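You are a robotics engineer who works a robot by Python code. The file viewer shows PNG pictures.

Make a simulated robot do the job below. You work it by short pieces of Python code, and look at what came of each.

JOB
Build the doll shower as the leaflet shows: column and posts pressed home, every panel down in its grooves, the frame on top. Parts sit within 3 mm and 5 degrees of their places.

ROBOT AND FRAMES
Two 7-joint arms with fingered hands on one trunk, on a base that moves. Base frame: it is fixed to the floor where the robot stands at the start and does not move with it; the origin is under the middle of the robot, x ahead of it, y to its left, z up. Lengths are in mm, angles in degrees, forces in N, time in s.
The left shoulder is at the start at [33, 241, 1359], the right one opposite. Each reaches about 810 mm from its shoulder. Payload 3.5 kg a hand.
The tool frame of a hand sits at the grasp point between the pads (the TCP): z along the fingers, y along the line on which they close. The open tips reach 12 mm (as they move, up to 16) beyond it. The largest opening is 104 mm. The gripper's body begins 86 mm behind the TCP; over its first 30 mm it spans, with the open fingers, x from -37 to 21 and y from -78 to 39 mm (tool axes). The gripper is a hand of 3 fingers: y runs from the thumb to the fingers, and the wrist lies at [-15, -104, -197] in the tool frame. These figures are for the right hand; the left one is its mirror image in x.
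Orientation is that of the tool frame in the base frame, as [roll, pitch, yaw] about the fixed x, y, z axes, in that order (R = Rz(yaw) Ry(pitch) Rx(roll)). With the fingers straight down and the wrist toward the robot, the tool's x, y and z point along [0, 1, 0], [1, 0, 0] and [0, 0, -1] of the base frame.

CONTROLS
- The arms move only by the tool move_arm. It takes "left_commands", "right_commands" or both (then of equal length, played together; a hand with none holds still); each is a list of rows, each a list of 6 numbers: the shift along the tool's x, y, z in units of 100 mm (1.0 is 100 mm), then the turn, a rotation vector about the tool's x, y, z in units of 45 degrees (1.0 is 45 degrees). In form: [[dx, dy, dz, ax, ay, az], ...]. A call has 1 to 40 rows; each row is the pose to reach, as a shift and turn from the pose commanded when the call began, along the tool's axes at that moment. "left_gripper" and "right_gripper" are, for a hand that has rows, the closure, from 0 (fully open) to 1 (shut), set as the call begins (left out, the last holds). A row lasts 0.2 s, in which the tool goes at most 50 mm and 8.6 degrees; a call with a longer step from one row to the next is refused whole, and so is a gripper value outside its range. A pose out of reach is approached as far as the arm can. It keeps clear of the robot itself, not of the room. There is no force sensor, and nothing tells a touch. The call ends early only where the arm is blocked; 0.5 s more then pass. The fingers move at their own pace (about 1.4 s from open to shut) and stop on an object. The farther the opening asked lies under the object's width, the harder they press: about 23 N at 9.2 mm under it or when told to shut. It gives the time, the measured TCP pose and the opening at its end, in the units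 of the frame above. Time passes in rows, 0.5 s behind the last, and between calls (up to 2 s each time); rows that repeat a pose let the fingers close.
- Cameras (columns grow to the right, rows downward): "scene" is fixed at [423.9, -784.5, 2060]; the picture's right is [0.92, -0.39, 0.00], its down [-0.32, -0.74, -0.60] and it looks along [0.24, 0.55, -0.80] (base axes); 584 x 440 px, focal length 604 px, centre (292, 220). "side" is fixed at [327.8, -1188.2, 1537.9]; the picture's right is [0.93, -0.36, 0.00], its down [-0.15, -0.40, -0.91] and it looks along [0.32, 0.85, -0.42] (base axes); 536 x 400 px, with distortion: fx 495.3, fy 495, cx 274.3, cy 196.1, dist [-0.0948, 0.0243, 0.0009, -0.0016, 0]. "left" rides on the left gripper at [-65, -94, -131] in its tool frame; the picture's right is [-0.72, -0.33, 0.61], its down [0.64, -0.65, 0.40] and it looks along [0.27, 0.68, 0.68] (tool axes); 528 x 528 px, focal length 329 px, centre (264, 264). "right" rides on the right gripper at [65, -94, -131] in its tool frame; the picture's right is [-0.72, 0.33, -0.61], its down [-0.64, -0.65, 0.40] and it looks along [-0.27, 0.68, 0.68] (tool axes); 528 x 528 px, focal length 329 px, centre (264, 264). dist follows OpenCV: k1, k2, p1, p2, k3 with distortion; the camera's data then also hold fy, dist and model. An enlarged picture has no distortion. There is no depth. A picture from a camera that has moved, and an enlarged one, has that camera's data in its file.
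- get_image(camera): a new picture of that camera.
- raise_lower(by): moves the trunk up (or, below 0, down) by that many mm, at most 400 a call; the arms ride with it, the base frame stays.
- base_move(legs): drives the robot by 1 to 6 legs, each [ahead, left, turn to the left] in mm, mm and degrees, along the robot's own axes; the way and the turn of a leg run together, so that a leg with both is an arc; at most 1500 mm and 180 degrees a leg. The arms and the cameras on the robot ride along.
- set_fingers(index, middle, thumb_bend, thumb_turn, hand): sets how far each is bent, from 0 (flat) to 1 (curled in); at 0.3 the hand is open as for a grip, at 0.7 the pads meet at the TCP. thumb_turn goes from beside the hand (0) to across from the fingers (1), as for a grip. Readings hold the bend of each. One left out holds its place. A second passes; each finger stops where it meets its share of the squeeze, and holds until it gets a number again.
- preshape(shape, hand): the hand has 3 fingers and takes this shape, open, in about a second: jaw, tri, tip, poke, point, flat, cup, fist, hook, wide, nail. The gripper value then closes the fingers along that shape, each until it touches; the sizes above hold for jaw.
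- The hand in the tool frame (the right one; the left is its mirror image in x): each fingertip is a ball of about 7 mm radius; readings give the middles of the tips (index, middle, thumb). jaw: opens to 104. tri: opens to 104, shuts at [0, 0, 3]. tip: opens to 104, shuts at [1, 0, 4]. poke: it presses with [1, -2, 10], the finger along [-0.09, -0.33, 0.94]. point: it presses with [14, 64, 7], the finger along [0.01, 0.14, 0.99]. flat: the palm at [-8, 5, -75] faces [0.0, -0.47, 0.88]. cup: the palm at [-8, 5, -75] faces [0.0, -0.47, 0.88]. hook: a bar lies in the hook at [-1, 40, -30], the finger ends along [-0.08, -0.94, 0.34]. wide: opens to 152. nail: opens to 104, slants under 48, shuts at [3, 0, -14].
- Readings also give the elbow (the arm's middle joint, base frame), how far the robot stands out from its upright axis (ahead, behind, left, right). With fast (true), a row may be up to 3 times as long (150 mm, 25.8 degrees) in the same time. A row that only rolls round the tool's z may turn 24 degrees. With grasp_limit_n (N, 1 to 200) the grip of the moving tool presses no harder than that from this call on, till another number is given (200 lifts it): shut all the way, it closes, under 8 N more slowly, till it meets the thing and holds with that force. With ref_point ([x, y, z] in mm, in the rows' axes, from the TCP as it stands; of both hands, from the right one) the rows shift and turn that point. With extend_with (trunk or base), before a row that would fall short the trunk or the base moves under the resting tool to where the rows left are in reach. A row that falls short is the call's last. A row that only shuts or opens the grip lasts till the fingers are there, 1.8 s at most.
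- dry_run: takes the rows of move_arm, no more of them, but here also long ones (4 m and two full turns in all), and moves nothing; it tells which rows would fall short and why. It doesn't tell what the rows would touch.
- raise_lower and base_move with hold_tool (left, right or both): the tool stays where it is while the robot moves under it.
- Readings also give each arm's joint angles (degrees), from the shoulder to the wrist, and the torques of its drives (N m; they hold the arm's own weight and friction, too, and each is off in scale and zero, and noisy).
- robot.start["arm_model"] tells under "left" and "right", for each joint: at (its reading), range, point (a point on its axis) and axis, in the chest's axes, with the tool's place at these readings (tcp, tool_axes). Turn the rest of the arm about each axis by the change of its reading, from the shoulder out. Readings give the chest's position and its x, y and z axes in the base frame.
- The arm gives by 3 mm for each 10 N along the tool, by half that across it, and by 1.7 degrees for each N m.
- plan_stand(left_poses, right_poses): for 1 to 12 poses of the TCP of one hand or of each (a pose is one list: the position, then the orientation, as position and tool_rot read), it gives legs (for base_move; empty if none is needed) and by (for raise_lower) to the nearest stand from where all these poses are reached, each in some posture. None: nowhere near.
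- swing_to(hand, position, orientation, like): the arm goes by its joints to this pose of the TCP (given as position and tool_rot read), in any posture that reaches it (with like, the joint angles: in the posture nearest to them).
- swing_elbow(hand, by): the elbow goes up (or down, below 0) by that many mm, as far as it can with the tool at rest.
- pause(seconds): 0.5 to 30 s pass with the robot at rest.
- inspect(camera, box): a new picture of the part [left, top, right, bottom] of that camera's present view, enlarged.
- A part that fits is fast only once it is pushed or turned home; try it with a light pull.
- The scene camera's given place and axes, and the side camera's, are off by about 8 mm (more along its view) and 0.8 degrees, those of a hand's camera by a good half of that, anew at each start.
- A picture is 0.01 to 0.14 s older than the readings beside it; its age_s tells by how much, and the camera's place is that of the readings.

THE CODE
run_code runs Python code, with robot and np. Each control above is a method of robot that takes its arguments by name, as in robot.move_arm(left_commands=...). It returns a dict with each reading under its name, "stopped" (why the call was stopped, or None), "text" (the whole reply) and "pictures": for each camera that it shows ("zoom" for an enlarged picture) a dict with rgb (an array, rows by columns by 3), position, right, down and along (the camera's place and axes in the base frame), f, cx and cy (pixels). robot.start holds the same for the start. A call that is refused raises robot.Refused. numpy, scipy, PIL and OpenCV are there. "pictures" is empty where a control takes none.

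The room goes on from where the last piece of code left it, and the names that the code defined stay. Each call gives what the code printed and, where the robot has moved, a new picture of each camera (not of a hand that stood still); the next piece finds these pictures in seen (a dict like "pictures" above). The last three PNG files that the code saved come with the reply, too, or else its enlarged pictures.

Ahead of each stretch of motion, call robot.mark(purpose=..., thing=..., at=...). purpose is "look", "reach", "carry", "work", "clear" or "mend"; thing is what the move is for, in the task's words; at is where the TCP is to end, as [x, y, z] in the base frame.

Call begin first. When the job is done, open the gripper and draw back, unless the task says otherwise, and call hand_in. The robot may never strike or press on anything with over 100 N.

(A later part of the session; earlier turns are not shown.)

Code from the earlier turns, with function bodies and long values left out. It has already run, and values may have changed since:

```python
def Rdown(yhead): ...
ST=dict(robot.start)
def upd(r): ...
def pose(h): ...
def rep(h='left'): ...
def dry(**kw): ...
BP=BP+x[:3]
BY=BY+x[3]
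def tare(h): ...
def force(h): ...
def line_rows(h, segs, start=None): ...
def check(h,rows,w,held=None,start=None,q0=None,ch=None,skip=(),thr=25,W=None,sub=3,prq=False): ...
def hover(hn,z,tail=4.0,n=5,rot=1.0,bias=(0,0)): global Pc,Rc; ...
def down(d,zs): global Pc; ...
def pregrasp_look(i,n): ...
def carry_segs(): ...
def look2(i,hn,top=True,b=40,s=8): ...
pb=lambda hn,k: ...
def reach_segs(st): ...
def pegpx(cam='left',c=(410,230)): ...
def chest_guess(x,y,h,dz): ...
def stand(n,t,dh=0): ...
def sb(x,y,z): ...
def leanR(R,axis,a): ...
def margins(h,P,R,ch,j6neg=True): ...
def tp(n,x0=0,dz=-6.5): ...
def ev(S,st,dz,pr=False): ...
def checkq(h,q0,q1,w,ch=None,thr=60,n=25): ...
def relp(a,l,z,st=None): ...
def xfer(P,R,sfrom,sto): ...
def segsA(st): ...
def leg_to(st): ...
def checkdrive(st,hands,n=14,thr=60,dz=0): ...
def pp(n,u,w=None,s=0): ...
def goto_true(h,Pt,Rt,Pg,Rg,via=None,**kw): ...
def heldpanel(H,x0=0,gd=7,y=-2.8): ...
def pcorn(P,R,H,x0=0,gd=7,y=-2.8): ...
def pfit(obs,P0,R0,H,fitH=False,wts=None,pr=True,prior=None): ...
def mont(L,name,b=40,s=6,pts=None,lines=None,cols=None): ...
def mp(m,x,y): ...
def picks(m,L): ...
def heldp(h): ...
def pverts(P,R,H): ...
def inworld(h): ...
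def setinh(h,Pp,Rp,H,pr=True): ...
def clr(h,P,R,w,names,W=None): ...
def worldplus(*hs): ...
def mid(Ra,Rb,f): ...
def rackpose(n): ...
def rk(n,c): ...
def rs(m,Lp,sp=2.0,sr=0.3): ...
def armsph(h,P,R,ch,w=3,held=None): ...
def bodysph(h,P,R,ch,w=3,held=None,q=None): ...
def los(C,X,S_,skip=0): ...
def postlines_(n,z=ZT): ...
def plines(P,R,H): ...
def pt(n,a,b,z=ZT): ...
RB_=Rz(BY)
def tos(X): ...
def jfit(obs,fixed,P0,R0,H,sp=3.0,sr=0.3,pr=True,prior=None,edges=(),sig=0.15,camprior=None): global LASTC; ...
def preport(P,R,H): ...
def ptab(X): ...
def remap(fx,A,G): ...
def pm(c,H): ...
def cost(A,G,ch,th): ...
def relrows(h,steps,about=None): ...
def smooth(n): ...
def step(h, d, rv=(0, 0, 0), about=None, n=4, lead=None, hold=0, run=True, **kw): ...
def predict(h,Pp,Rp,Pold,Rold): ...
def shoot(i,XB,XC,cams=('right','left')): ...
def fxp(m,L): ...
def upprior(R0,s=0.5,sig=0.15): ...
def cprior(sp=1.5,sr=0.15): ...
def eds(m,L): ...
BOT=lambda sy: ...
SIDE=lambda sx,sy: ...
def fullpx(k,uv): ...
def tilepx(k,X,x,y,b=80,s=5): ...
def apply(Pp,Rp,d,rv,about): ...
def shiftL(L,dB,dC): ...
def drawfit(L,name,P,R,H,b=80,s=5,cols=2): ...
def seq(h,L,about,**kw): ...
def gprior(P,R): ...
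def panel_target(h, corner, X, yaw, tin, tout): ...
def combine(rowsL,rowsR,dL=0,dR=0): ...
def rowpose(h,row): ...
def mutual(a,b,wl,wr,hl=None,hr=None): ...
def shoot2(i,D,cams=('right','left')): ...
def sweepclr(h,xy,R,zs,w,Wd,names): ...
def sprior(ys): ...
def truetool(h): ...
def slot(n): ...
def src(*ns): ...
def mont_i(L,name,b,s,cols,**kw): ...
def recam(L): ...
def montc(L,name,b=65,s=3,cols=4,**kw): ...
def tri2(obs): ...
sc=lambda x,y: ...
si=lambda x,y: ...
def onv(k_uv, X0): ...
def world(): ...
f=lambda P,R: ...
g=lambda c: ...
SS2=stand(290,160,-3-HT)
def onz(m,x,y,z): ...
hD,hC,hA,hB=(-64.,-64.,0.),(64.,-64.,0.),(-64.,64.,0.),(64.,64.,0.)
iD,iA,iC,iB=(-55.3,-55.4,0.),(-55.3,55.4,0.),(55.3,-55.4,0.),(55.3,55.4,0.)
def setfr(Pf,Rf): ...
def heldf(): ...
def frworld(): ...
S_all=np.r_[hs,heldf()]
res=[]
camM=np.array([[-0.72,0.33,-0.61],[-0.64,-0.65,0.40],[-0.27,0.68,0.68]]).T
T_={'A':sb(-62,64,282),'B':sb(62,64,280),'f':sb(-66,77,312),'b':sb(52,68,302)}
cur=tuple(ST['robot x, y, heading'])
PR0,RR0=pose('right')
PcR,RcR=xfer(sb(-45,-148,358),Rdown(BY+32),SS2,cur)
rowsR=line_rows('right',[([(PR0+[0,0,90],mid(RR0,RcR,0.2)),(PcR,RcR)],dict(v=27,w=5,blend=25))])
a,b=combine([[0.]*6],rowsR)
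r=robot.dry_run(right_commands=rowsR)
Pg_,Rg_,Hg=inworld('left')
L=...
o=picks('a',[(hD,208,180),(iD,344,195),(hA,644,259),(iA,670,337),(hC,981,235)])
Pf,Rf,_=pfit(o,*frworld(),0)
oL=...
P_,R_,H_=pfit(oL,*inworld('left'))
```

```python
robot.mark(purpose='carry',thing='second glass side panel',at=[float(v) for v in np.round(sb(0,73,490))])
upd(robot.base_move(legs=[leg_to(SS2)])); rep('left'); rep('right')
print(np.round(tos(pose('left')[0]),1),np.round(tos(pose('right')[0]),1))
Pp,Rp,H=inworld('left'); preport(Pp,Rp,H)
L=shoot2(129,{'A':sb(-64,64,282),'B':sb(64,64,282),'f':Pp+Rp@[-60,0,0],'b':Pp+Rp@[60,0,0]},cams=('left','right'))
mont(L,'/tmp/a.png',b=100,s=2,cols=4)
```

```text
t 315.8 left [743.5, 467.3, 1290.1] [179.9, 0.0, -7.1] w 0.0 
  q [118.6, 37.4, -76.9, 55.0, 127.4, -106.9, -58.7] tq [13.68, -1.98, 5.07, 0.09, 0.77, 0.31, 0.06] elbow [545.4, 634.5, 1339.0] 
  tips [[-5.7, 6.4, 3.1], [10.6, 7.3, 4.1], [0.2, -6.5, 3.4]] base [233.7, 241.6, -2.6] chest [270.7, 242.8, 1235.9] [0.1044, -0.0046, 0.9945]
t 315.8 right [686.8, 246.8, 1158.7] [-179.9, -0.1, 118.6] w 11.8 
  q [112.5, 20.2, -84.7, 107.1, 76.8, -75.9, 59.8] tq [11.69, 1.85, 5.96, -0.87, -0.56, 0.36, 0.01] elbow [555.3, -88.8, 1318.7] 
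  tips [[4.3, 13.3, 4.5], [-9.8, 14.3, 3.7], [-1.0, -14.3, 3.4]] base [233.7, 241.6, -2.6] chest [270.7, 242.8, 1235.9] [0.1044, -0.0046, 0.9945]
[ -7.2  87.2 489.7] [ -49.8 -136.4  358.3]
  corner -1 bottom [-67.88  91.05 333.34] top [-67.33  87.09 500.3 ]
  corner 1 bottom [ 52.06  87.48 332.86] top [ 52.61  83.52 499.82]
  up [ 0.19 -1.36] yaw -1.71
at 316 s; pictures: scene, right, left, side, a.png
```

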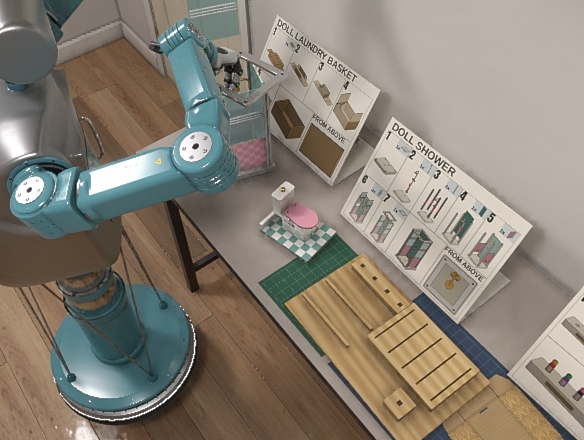

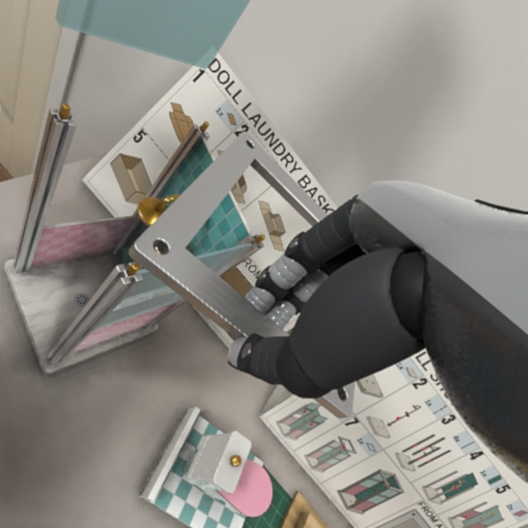

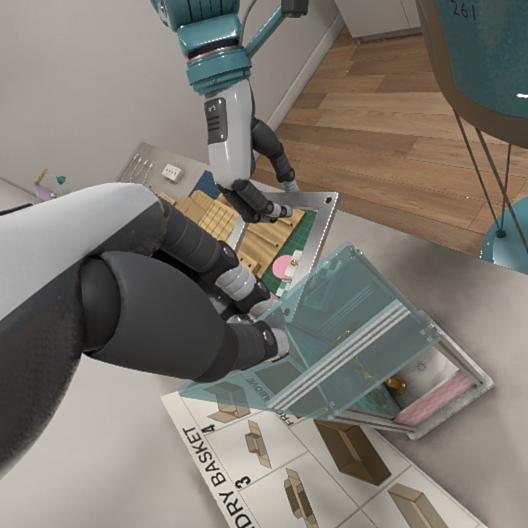

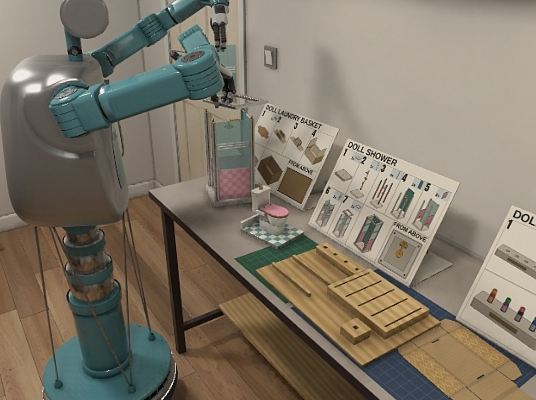

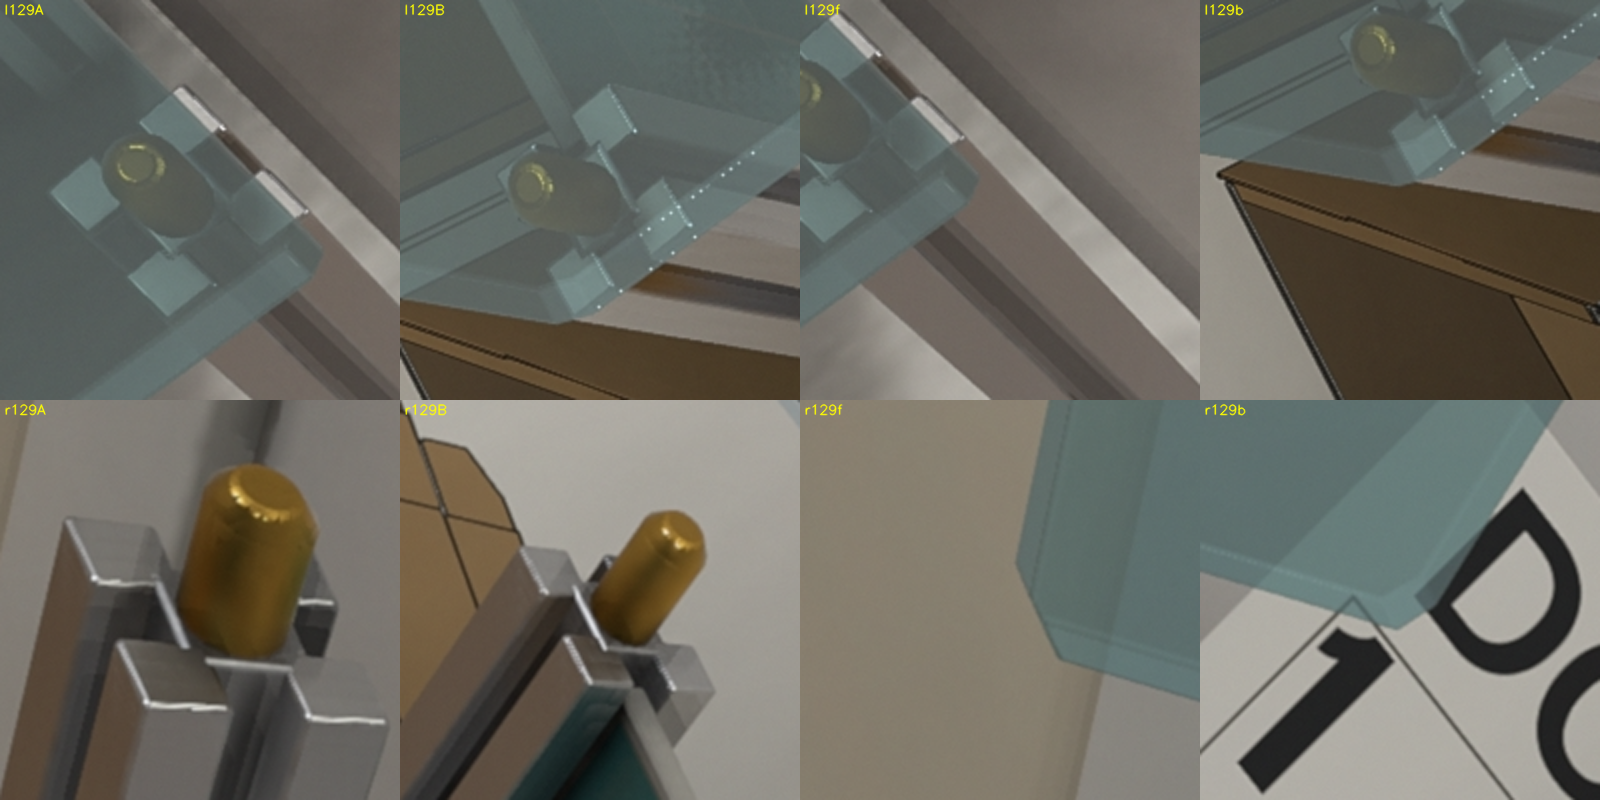

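```python
fx=fxp('a',[('A',-7,-7,181,85),('A',-2,-7,138,124),('A',-7,-2,224,128),('A',-7,2,266,170),('A',-7,7,309,212),('A',2,7,217,286),('A',7,7,168,318),('A',7,2,125,280),('A',7,-7,48,194),
('B',-7,-7,609,85),('B',-7,-2,638,132),('B',-7,2,664,177),('B',-7,7,693,226),('B',2,7,614,287),('B',7,2,547,267),
('A',-7,7,66,515),('A',-7,2,94,583),('A',-7,-2,116,641),('A',-7,-7,144,708),('A',-2,-7,228,712),('A',2,-7,307,720),('A',7,-7,387,724),('A',7,2,337,606),
('B',-7,7,521,545),('B',-7,2,545,594),('B',-7,-2,565,635),('B',-7,-7,590,686),('B',2,-7,674,691),('B',7,-7,715,692)])
o=picks('a',[((-1,1,'b','s'),980,180),((-1,1,'b','e'),968,205),((1,1,'b','s'),1398,186),((1,1,'b','e'),1432,177),((-1,1,'b','s'),1014,562),((-1,-1,'b','e'),1061,659),((1,-1,'b','e'),1398,629),((1,-1,'b','s'),1432,604)])
P_,R_=jfit(o,fx,Pp,Rp,H,prior=upprior(Rp,1)); preport(P_,R_,H); setinh('left',P_,R_,H)
Pt,Rt,Pp,Rp=panel_target('left',1,sb(52,68.5,301),-4.6,4.6,0.3); print(np.round(tos(Pt),1)); preport(Pp,Rp,H)
rows=line_rows('left',[([(Pt,Rt)],dict(v=11,w=3))]); print(len(rows))
check('left',rows,2,heldp('left'),thr=16); a,b=combine(rows,[[0.]*6]); mutual(a,b,2,12,heldp('left'),heldf()); dry(left=rows)
```

```text
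panel res [[0.2, -0.2], [-0.2, -0.0], [-0.0, 0.3], [-0.0, -0.0], [-0.2, 0.4], [0.0, -0.5], [0.1, -0.4], [0.2, 0.5]]
fixed rms 0.13 [(6, [0.0, 0.4]), (26, [-0.1, -0.3])] edges []
 cam left [ 0.03  3.4   0.22 -0.23  0.17 -0.22]
 cam right [-1.47  2.51 -3.39 -0.03 -0.25 -0.03]
  corner -1 bottom [-69.4   90.25 331.6 ] top [-68.83  86.   498.55]
  corner 1 bottom [ 50.56  87.27 331.11] top [ 51.13  83.02 498.06]
  up [ 0.2  -1.46] yaw -1.42
in tool: bottom [ -2.35  -1.67 158.39] top [-1.52  2.83 -8.55] rot [1.55 0.26 2.04]
[  6.8  73.8 463.6]
  corner -1 bottom [-67.23  78.04 310.62] top [-53.95  76.1  477.08]
  corner 1 bottom [ 52.   68.5 301. ] top [ 65.28  66.56 467.46]
  up [ 4.56 -0.67] yaw -4.58
6
check 6 rows: pegB/held 13@6 | q end [ 117.   32.  -83.   46.  132. -108.  -65.] err 0.0
gap between arms [82, 79, 74, 70, 67, 66]
dry: every row is in reach
left fingertips at the last pose, as now bent (base frame): [[750.0, 447.0, 1261.0], [766.0, 443.0, 1258.0], [758.0, 458.0, 1260.0]]
at 316 s; pictures: scene, side
```

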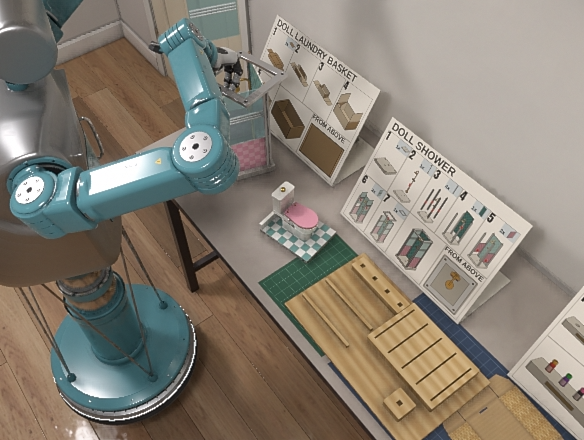

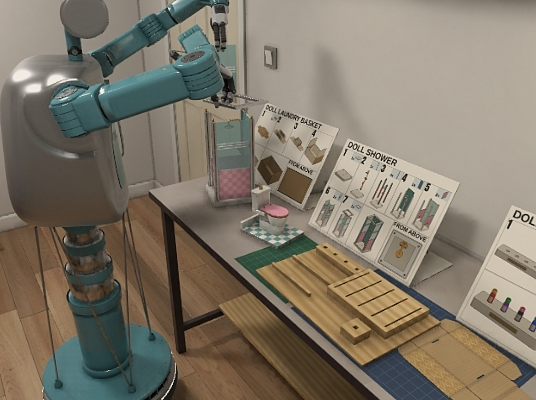

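```python
robot.mark(purpose='carry',thing='second glass side panel',at=[float(v) for v in np.round(Pt)])
upd(robot.move_arm(left_commands=rows)); rep('left')
L=shoot2(130,{'A':sb(-64,64,282),'B':sb(64,64,282),'f':Pp+Rp@[-60,0,0],'b':Pp+Rp@[60,0,0]},cams=('left','right'))
montc(L,'/tmp/a.png',b=100,s=2)
```

```text
t 317.4 left [757.4, 452.8, 1263.4] [178.4, 4.4, -10.0] w 0.0 
  q [115.1, 31.5, -77.1, 45.8, 127.6, -109.9, -63.3] tq [14.78, -0.88, 4.79, 0.55, 0.85, 0.2, 0.12] elbow [561.2, 602.9, 1328.4] 
  tips [[-5.7, 6.4, 3.1], [10.0, 6.9, 3.7], [0.2, -6.5, 3.4]] base [233.7, 241.8, -2.6] chest [270.9, 242.7, 1235.9] [0.1046, -0.0048, 0.9945]
at 317 s; pictures: scene, left, side, a.png
```

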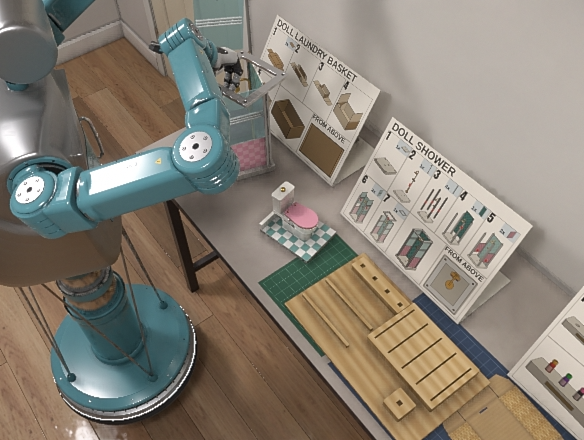

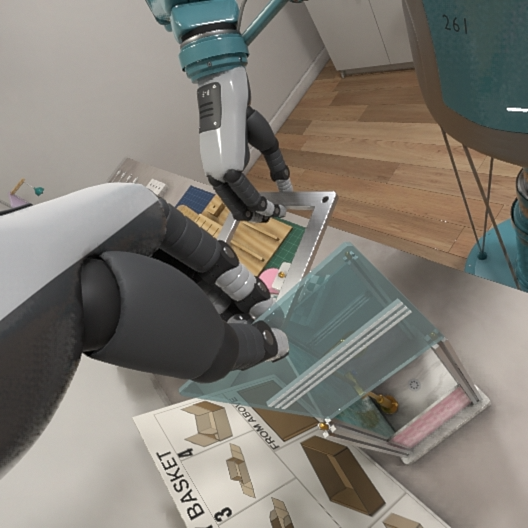

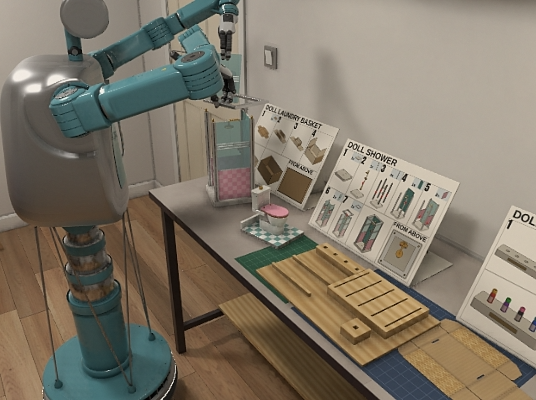

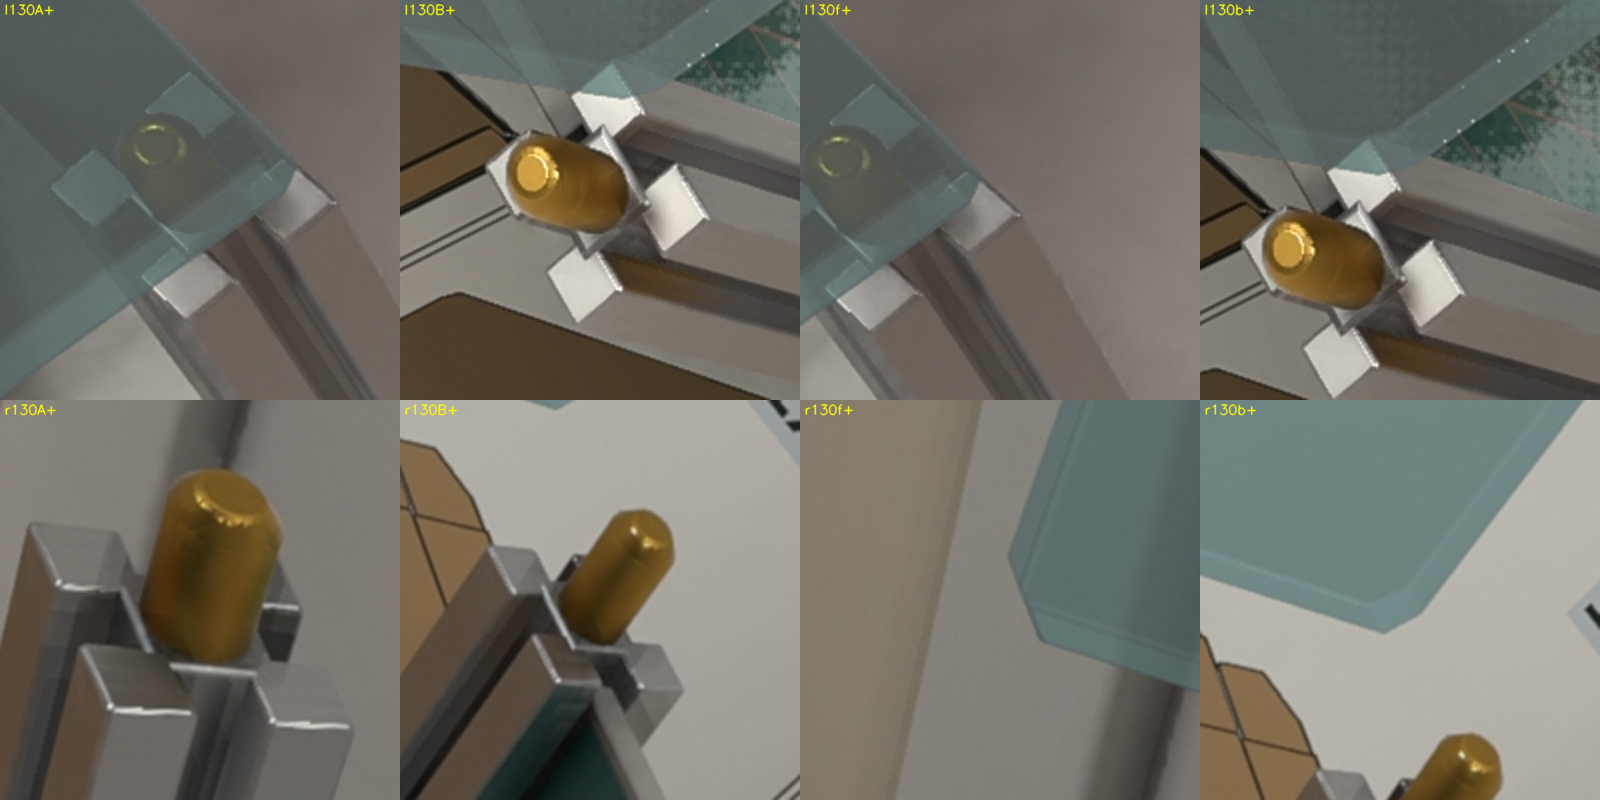

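```python
fx=fxp('a',[('A',-7,-7,190,70),('A',-2,-7,143,108),('A',-7,7,338,203),('A',-2,7,290,240),('A',2,7,238,282),('A',7,7,189,320),('A',7,2,141,279),('A',7,-7,50,187),
('B',-7,-7,612,61),('B',-7,-2,646,112),('B',-7,2,675,163),('B',-7,7,711,216),('B',-2,7,666,256),('B',2,7,624,288),('B',7,7,578,323),('B',7,2,545,272),('B',-2,-7,570,96),
('A',-7,7,30,520),('A',-7,2,58,588),('A',-7,-2,80,645),('A',-7,-7,108,712),('A',-2,-7,192,716),('A',2,-7,271,724),('A',7,-7,352,728),('A',7,2,301,610),
('B',-7,7,489,544),('B',-7,2,514,593),('B',-7,-2,533,634),('B',-7,-7,558,685),('B',2,-7,642,690),('B',7,-7,683,691)])
o=picks('a',[((-1,1,'b','s'),980,178),((-1,1,'b','e'),969,204),((1,1,'b','s'),1380,173),((1,1,'b','e'),1412,164),((-1,1,'b','s'),1007,556),((-1,-1,'b','e'),1041,641),((1,-1,'b','e'),1385,633),((1,-1,'b','s'),1421,612)])
P_,R_=jfit(o,fx,Pp,Rp,H,prior=upprior(Rp,1)); preport(P_,R_,H)
```

```text
panel res [[0.3, -0.1], [-0.2, -0.1], [-0.3, 0.3], [-0.1, -0.0], [-0.3, 0.3], [0.2, -0.3], [0.0, -0.4], [-0.1, 0.5]]
fixed rms 0.14 [(3, [-0.3, 0.3]), (6, [-0.1, -0.3]), (15, [0.1, -0.3]), (28, [-0.1, -0.3])] edges []
 cam left [ 0.35  2.08 -0.15  0.23  0.25 -0.22]
 cam right [-1.31  3.61 -2.76 -0.28 -0.25 -0.03]
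  corner -1 bottom [-67.72  77.17 311.02] top [-53.05  75.09 477.37]
  corner 1 bottom [ 51.36  66.89 300.39] top [ 66.03  64.81 466.73]
  up [ 5.03 -0.71] yaw -4.93
at 317 s; pictures: none, as the robot has not moved
```

```python
Pp,Rp=P_,R_; setinh('left',Pp,Rp,H)
Cc=Pp+Rp@np.array([60,0,0.]); tare('left')
robot.mark(purpose='carry',thing='second glass side panel',at=[float(v) for v in np.round(sb(0,64,267))])
z0=(0,0,0)
S1=[((0.2,0.3,-4),z0),((0.9,0.9,-12),z0),((1.9,1.3,-20),z0),((2.8,1.4,-24.6),z0),((5.8,1.4,-25),z0),((8.7,0.6,-25),z0),((9.4,-1.3,-25),z0),((9.8,-3.3,-25),z0),((10.4,-5.4,-25),z0),((11.2,-7.3,-25),z0),((12.1,-8.7,-25),z0)]
seq('left',S1,Cc); force('left')
Pp,Rp=apply(Pp,Rp,(8.3,-3.2,-26),(0,1,0),Cc)
L=shoot2(131,{'A':sb(-61,67,284),'B':sb(61,64,280)},cams=('left','right'))
montc(L,'/tmp/a.png',b=100,s=4,cols=2)
```

```text
in tool: bottom [ -3.42  -1.06 158.1 ] top [-1.41  4.04 -8.81] rot [1.76 0.67 1.44]
t 320.0 moved [ 11.7  -7.6 -24.6] now [ 19.3  66.1 438.4] tips [[-5.7, 6.4, 3.1], [10.0, 6.9, 3.7], [0.2, -6.5, 3.4]]
  force on the world ~ [-0.2 -0.4  0. ] res [ 0.  -0.3  0.  -0.2 -0.  -0.  -0.1]
at 320 s; pictures: scene, left, side, a.png
```

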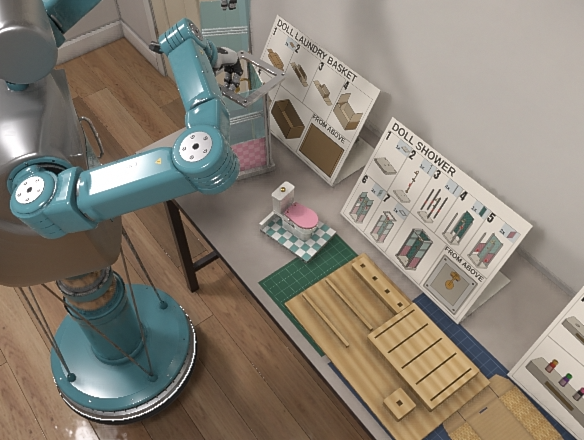

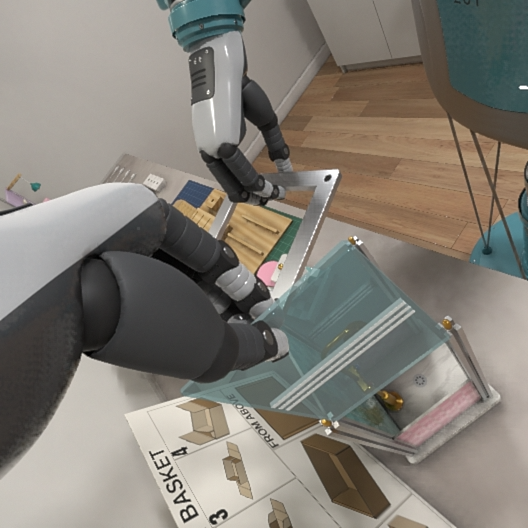

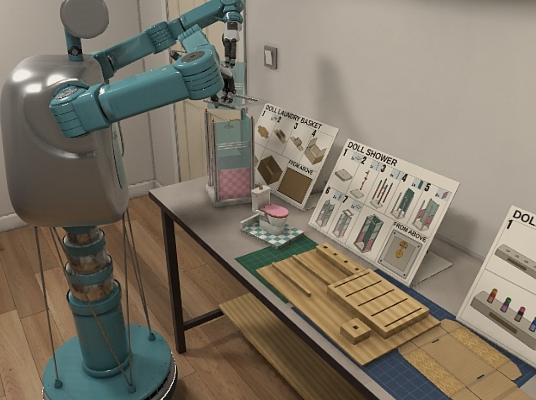

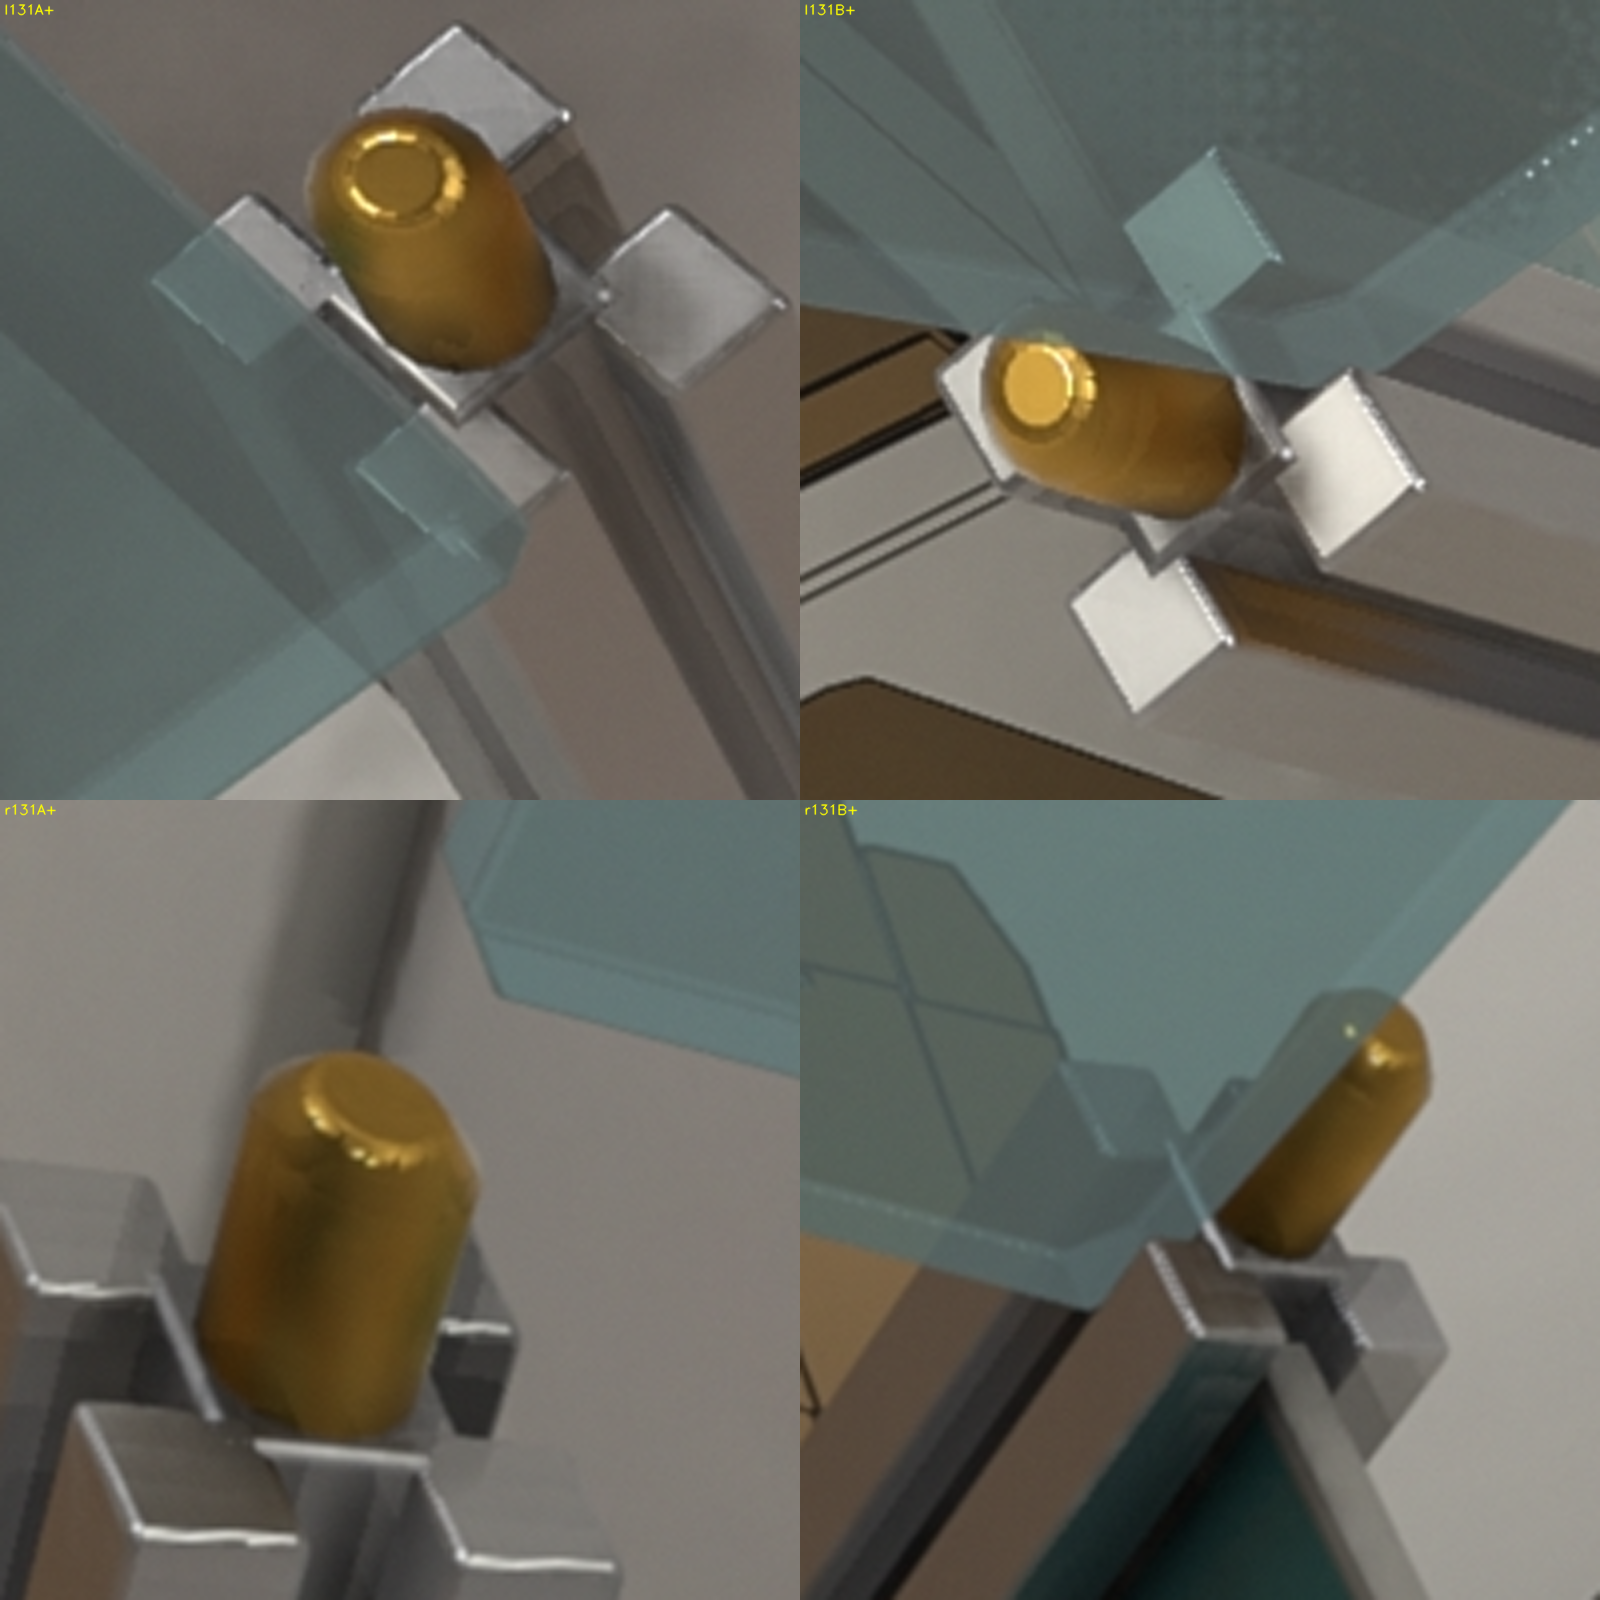

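```python
fx=fxp('a',[('A',-7,-7,457,20),('A',-7,-2,575,116),('A',-7,2,669,203),('A',-7,7,790,304),('A',-2,7,679,398),('A',2,7,572,476),('A',7,2,353,468),('A',7,-7,148,280),('A',7,-2,248,366),('A',2,-7,249,192),
('B',-7,-7,1215,146),('B',-7,-2,1283,261),('B',-7,2,1351,367),('B',-7,7,1426,486),('B',-2,7,1325,566),('B',2,7,1237,643),('B',7,7,1135,717),('B',7,2,1068,603),('B',-2,-7,1123,226),('B',7,-7,934,373),
('A',-7,2,29,1286),('A',-7,-2,76,1402),('A',-7,-7,133,1536),('A',-2,-7,300,1545),('A',2,-7,458,1562),('A',7,-7,620,1570),('A',7,2,519,1334),
('B',-7,7,1060,1058),('B',-7,2,1109,1155),('B',-7,-2,1148,1238),('B',-7,-7,1199,1339),('B',2,-7,1366,1348),('B',7,-7,1450,1350)])
o=picks('a',[((-1,1,'b','s'),528,526),((-1,1,'b','e'),508,583),((1,1,'b','s'),1308,388),((-1,1,'b','s'),441,841),((-1,-1,'b','e'),501,995)])
e=eds('a',[(SIDE(1,1),810,306),(SIDE(1,1),1230,376),(BOT(1),1590,213),(BOT(1),1400,357),(BOT(1),235,788),(SIDE(-1,1),15,22),(BOT(-1),790,1074),(BOT(-1),810,1233),(BOT(-1),1080,1308),(SIDE(1,-1),1565,810),(SIDE(1,-1),1260,1168)])
P_,R_=jfit(o,fx,Pp,Rp,H,prior=upprior(Rp,3),edges=e); preport(P_,R_,H)
```

```text
panel res [[0.5, -0.0], [-0.1, -0.1], [0.0, 0.2], [-0.3, 0.5], [0.1, -0.3]]
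fixed rms 0.12 [(8, [0.1, 0.4]), (30, [-0.1, -0.3])] edges [ 0.12  0.11 -0.03 -0.17 -0.26  0.19  0.25  0.03  0.08 -0.25 -0.11]
 cam left [ 2.39  3.09 -0.07  0.03  0.31 -0.3 ]
 cam right [-1.17  1.94 -3.29  0.03 -0.2   0.04]
  corner -1 bottom [-59.08  73.52 288.09] top [-40.33  71.07 454.02]
  corner 1 bottom [ 59.73  63.52 274.52] top [ 78.48  61.07 440.44]
  up [ 6.43 -0.84] yaw -4.81
at 320 s; pictures: none, as the robot has not moved
```

```python
Pp,Rp=P_,R_; Cc=Pp+Rp@np.array([60,0,0.])
seq('left',[((0,0,0),(0,-0.3,1.0)),((0,0,0),(0,-1.1,2.9)),((0,0,-0.1),(0,-1.9,4.2)),((0,0,-0.2),(0,-2.25,4.6))],Cc)
Pp,Rp=apply(Pp,Rp,(0,0,-0.2),(0,-2.25,4.6),Cc); preport(Pp,Rp,H)
L=shoot2(132,{'A':sb(-61,64,283),'B':sb(61,64,280)},cams=('left','right'))
montc(L,'/tmp/a.png',b=100,s=4,cols=2)
```

```text
t 321.2 moved [-5.5 -4.5 -1.9] now [ 13.8  61.6 436.5] tips [[-5.7, 6.4, 3.1], [10.0, 6.9, 3.7], [0.2, -6.5, 3.4]]
  corner -1 bottom [-59.94  63.94 283.21] top [-47.57  62.74 449.74]
  corner 1 bottom [ 59.73  63.52 274.32] top [ 72.1   62.32 440.85]
  up [ 4.24 -0.41] yaw -0.2
at 321 s; pictures: scene, left, side, a.png
```

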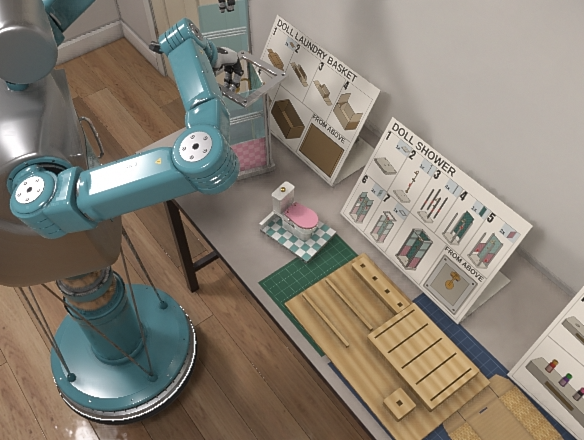

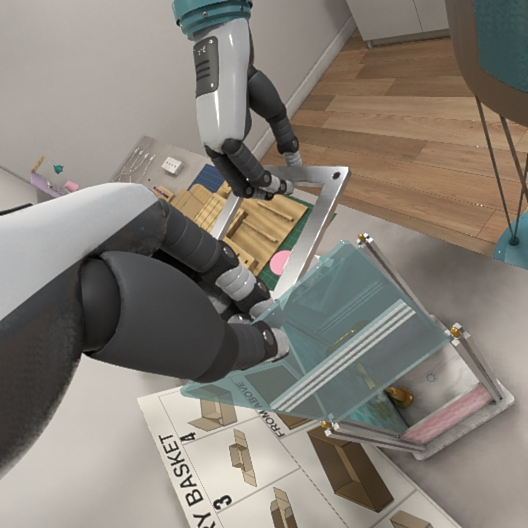

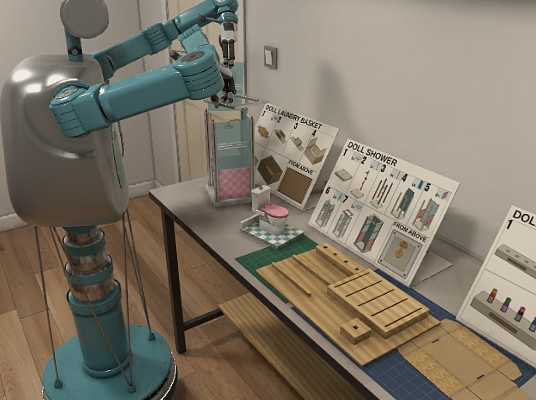

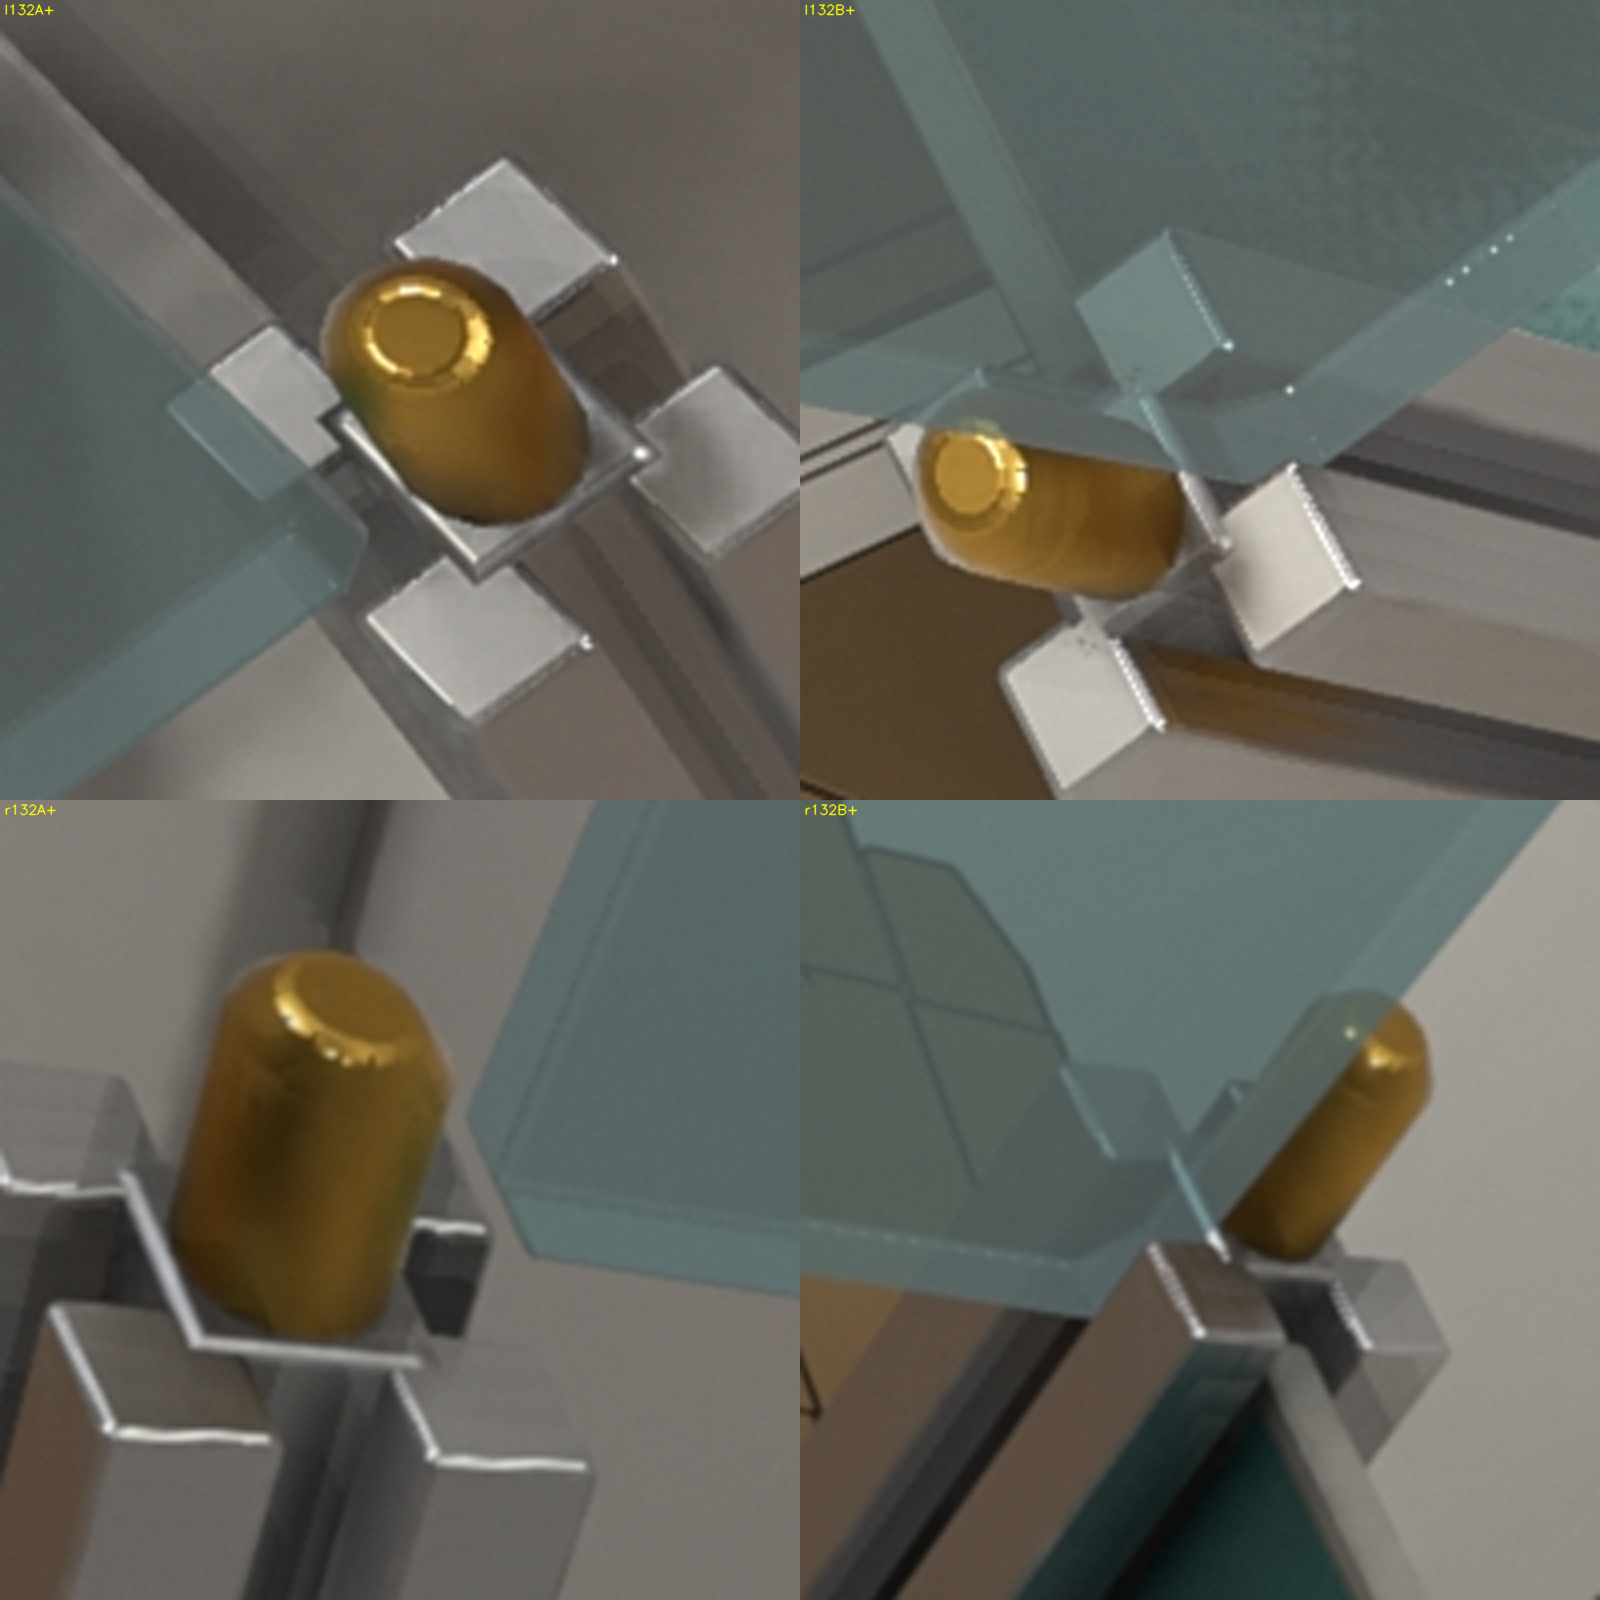

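```python
fx=fxp('a',[('A',-7,-7,505,154),('A',-2,-7,389,242),('A',-7,-2,622,260),('A',-7,2,718,362),('A',-2,7,711,561),('A',2,7,596,645),('A',7,7,472,726),('A',7,2,361,619),('A',7,-7,164,406),('A',7,-2,263,503),('A',2,-7,272,321),
('B',-7,-7,1169,228),('B',-7,-2,1235,347),('B',-7,2,1294,461),('B',-7,7,1363,586),('B',-2,7,1257,660),('B',2,7,1169,727),('B',7,7,1062,795),('B',7,2,997,675),('B',-2,-7,1075,300),('B',7,-7,886,436),
('A',-7,-2,47,1302),('A',-7,-7,104,1436),('A',-2,-7,273,1446),('A',2,-7,430,1463),('A',7,-7,592,1470),('A',7,2,491,1233),
('B',-7,7,1061,1060),('B',-7,2,1110,1157),('B',-7,-2,1148,1239),('B',-7,-7,1199,1339),('B',2,-7,1366,1349),('B',7,-7,1450,1351)])
o=picks('a',[((-1,1,'b','s'),368,535),((-1,1,'b','e'),347,591),((1,1,'b','s'),1255,482),((-1,1,'b','s'),465,1115),((-1,-1,'b','e'),535,1258)])
e=eds('a',[(SIDE(1,1),810,408),(SIDE(1,1),1170,470),(BOT(1),1590,277),(BOT(1),1340,450),(BOT(1),75,790),(SIDE(-1,1),10,183),(SIDE(-1,1),585,812),(BOT(-1),790,1295),(BOT(-1),810,1275),(BOT(-1),1080,1318),(SIDE(1,-1),1555,810),(SIDE(1,-1),1260,1180)])
P_,R_=jfit(o,fx,Pp,Rp,H,prior=upprior(Rp,3),edges=e); preport(P_,R_,H)
```

```text
panel res [[0.4, -0.0], [-0.2, -0.1], [-0.2, 0.3], [-0.3, 0.4], [-0.1, -0.3]]
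fixed rms 0.12 [(9, [0.0, 0.4])] edges [ 0.11  0.16 -0.25 -0.   -0.16  0.14 -0.02  0.17 -0.06 -0.03 -0.19 -0.04]
 cam left [ 0.8   2.02 -0.19 -0.01  0.38 -0.21]
 cam right [-1.01  2.17 -2.89 -0.02 -0.14  0.03]
  corner -1 bottom [-59.3   64.75 282.43] top [-47.63  62.32 449.01]
  corner 1 bottom [ 60.4   63.61 274.03] top [ 72.07  61.18 440.61]
  up [ 4.   -0.83] yaw -0.55
at 321 s; pictures: none, as the robot has not moved
```

```python
Pp,Rp=P_,R_; Cc=Pp+Rp@np.array([60,0,0.]); tare('left')
seq('left',[((0,0,0),(0,-0.35,0.3)),((0,0,-0.1),(0,-1.1,0.36)),((0,0,-0.4),(0,-2.0,0.36)),((0,0,-0.7),(0,-2.5,0.36))],Cc); force('left')
Pp,Rp=apply(Pp,Rp,(0,0,-0.7),(0,-2.5,0.36),Cc); preport(Pp,Rp,H)
L=shoot2(133,{'A':sb(-61,64,281),'B':sb(61,64,280)},cams=('left','right'))
montc(L,'/tmp/a.png',b=100,s=4,cols=2)
L2=shoot2(133,{'tf':Pp+Rp@[-60,0,H],'tb':Pp+Rp@[60,0,H]},cams=('left',))
montc(L2,'/tmp/b.png',b=100,s=3,cols=2)
```

```text
t 322.2 moved [-8.6 -0.2 -2.6] now [  5.2  61.4 433.9] tips [[-5.7, 6.4, 3.1], [10.0, 6.9, 3.7], [0.2, -6.5, 3.4]]
  force on the world ~ [0.5 0.2 0. ] res [-0.8  0.7  0.6  0.2  0.   0.1  0.1]
  corner -1 bottom [-59.55  64.   276.5 ] top [-55.15  61.62 443.43]
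  corner 1 bottom [ 60.4   63.61 273.33] top [ 64.81  61.23 440.26]
  up [ 1.51 -0.81] yaw -0.18
at 322 s; pictures: scene, left, side, a.png, b.png
```

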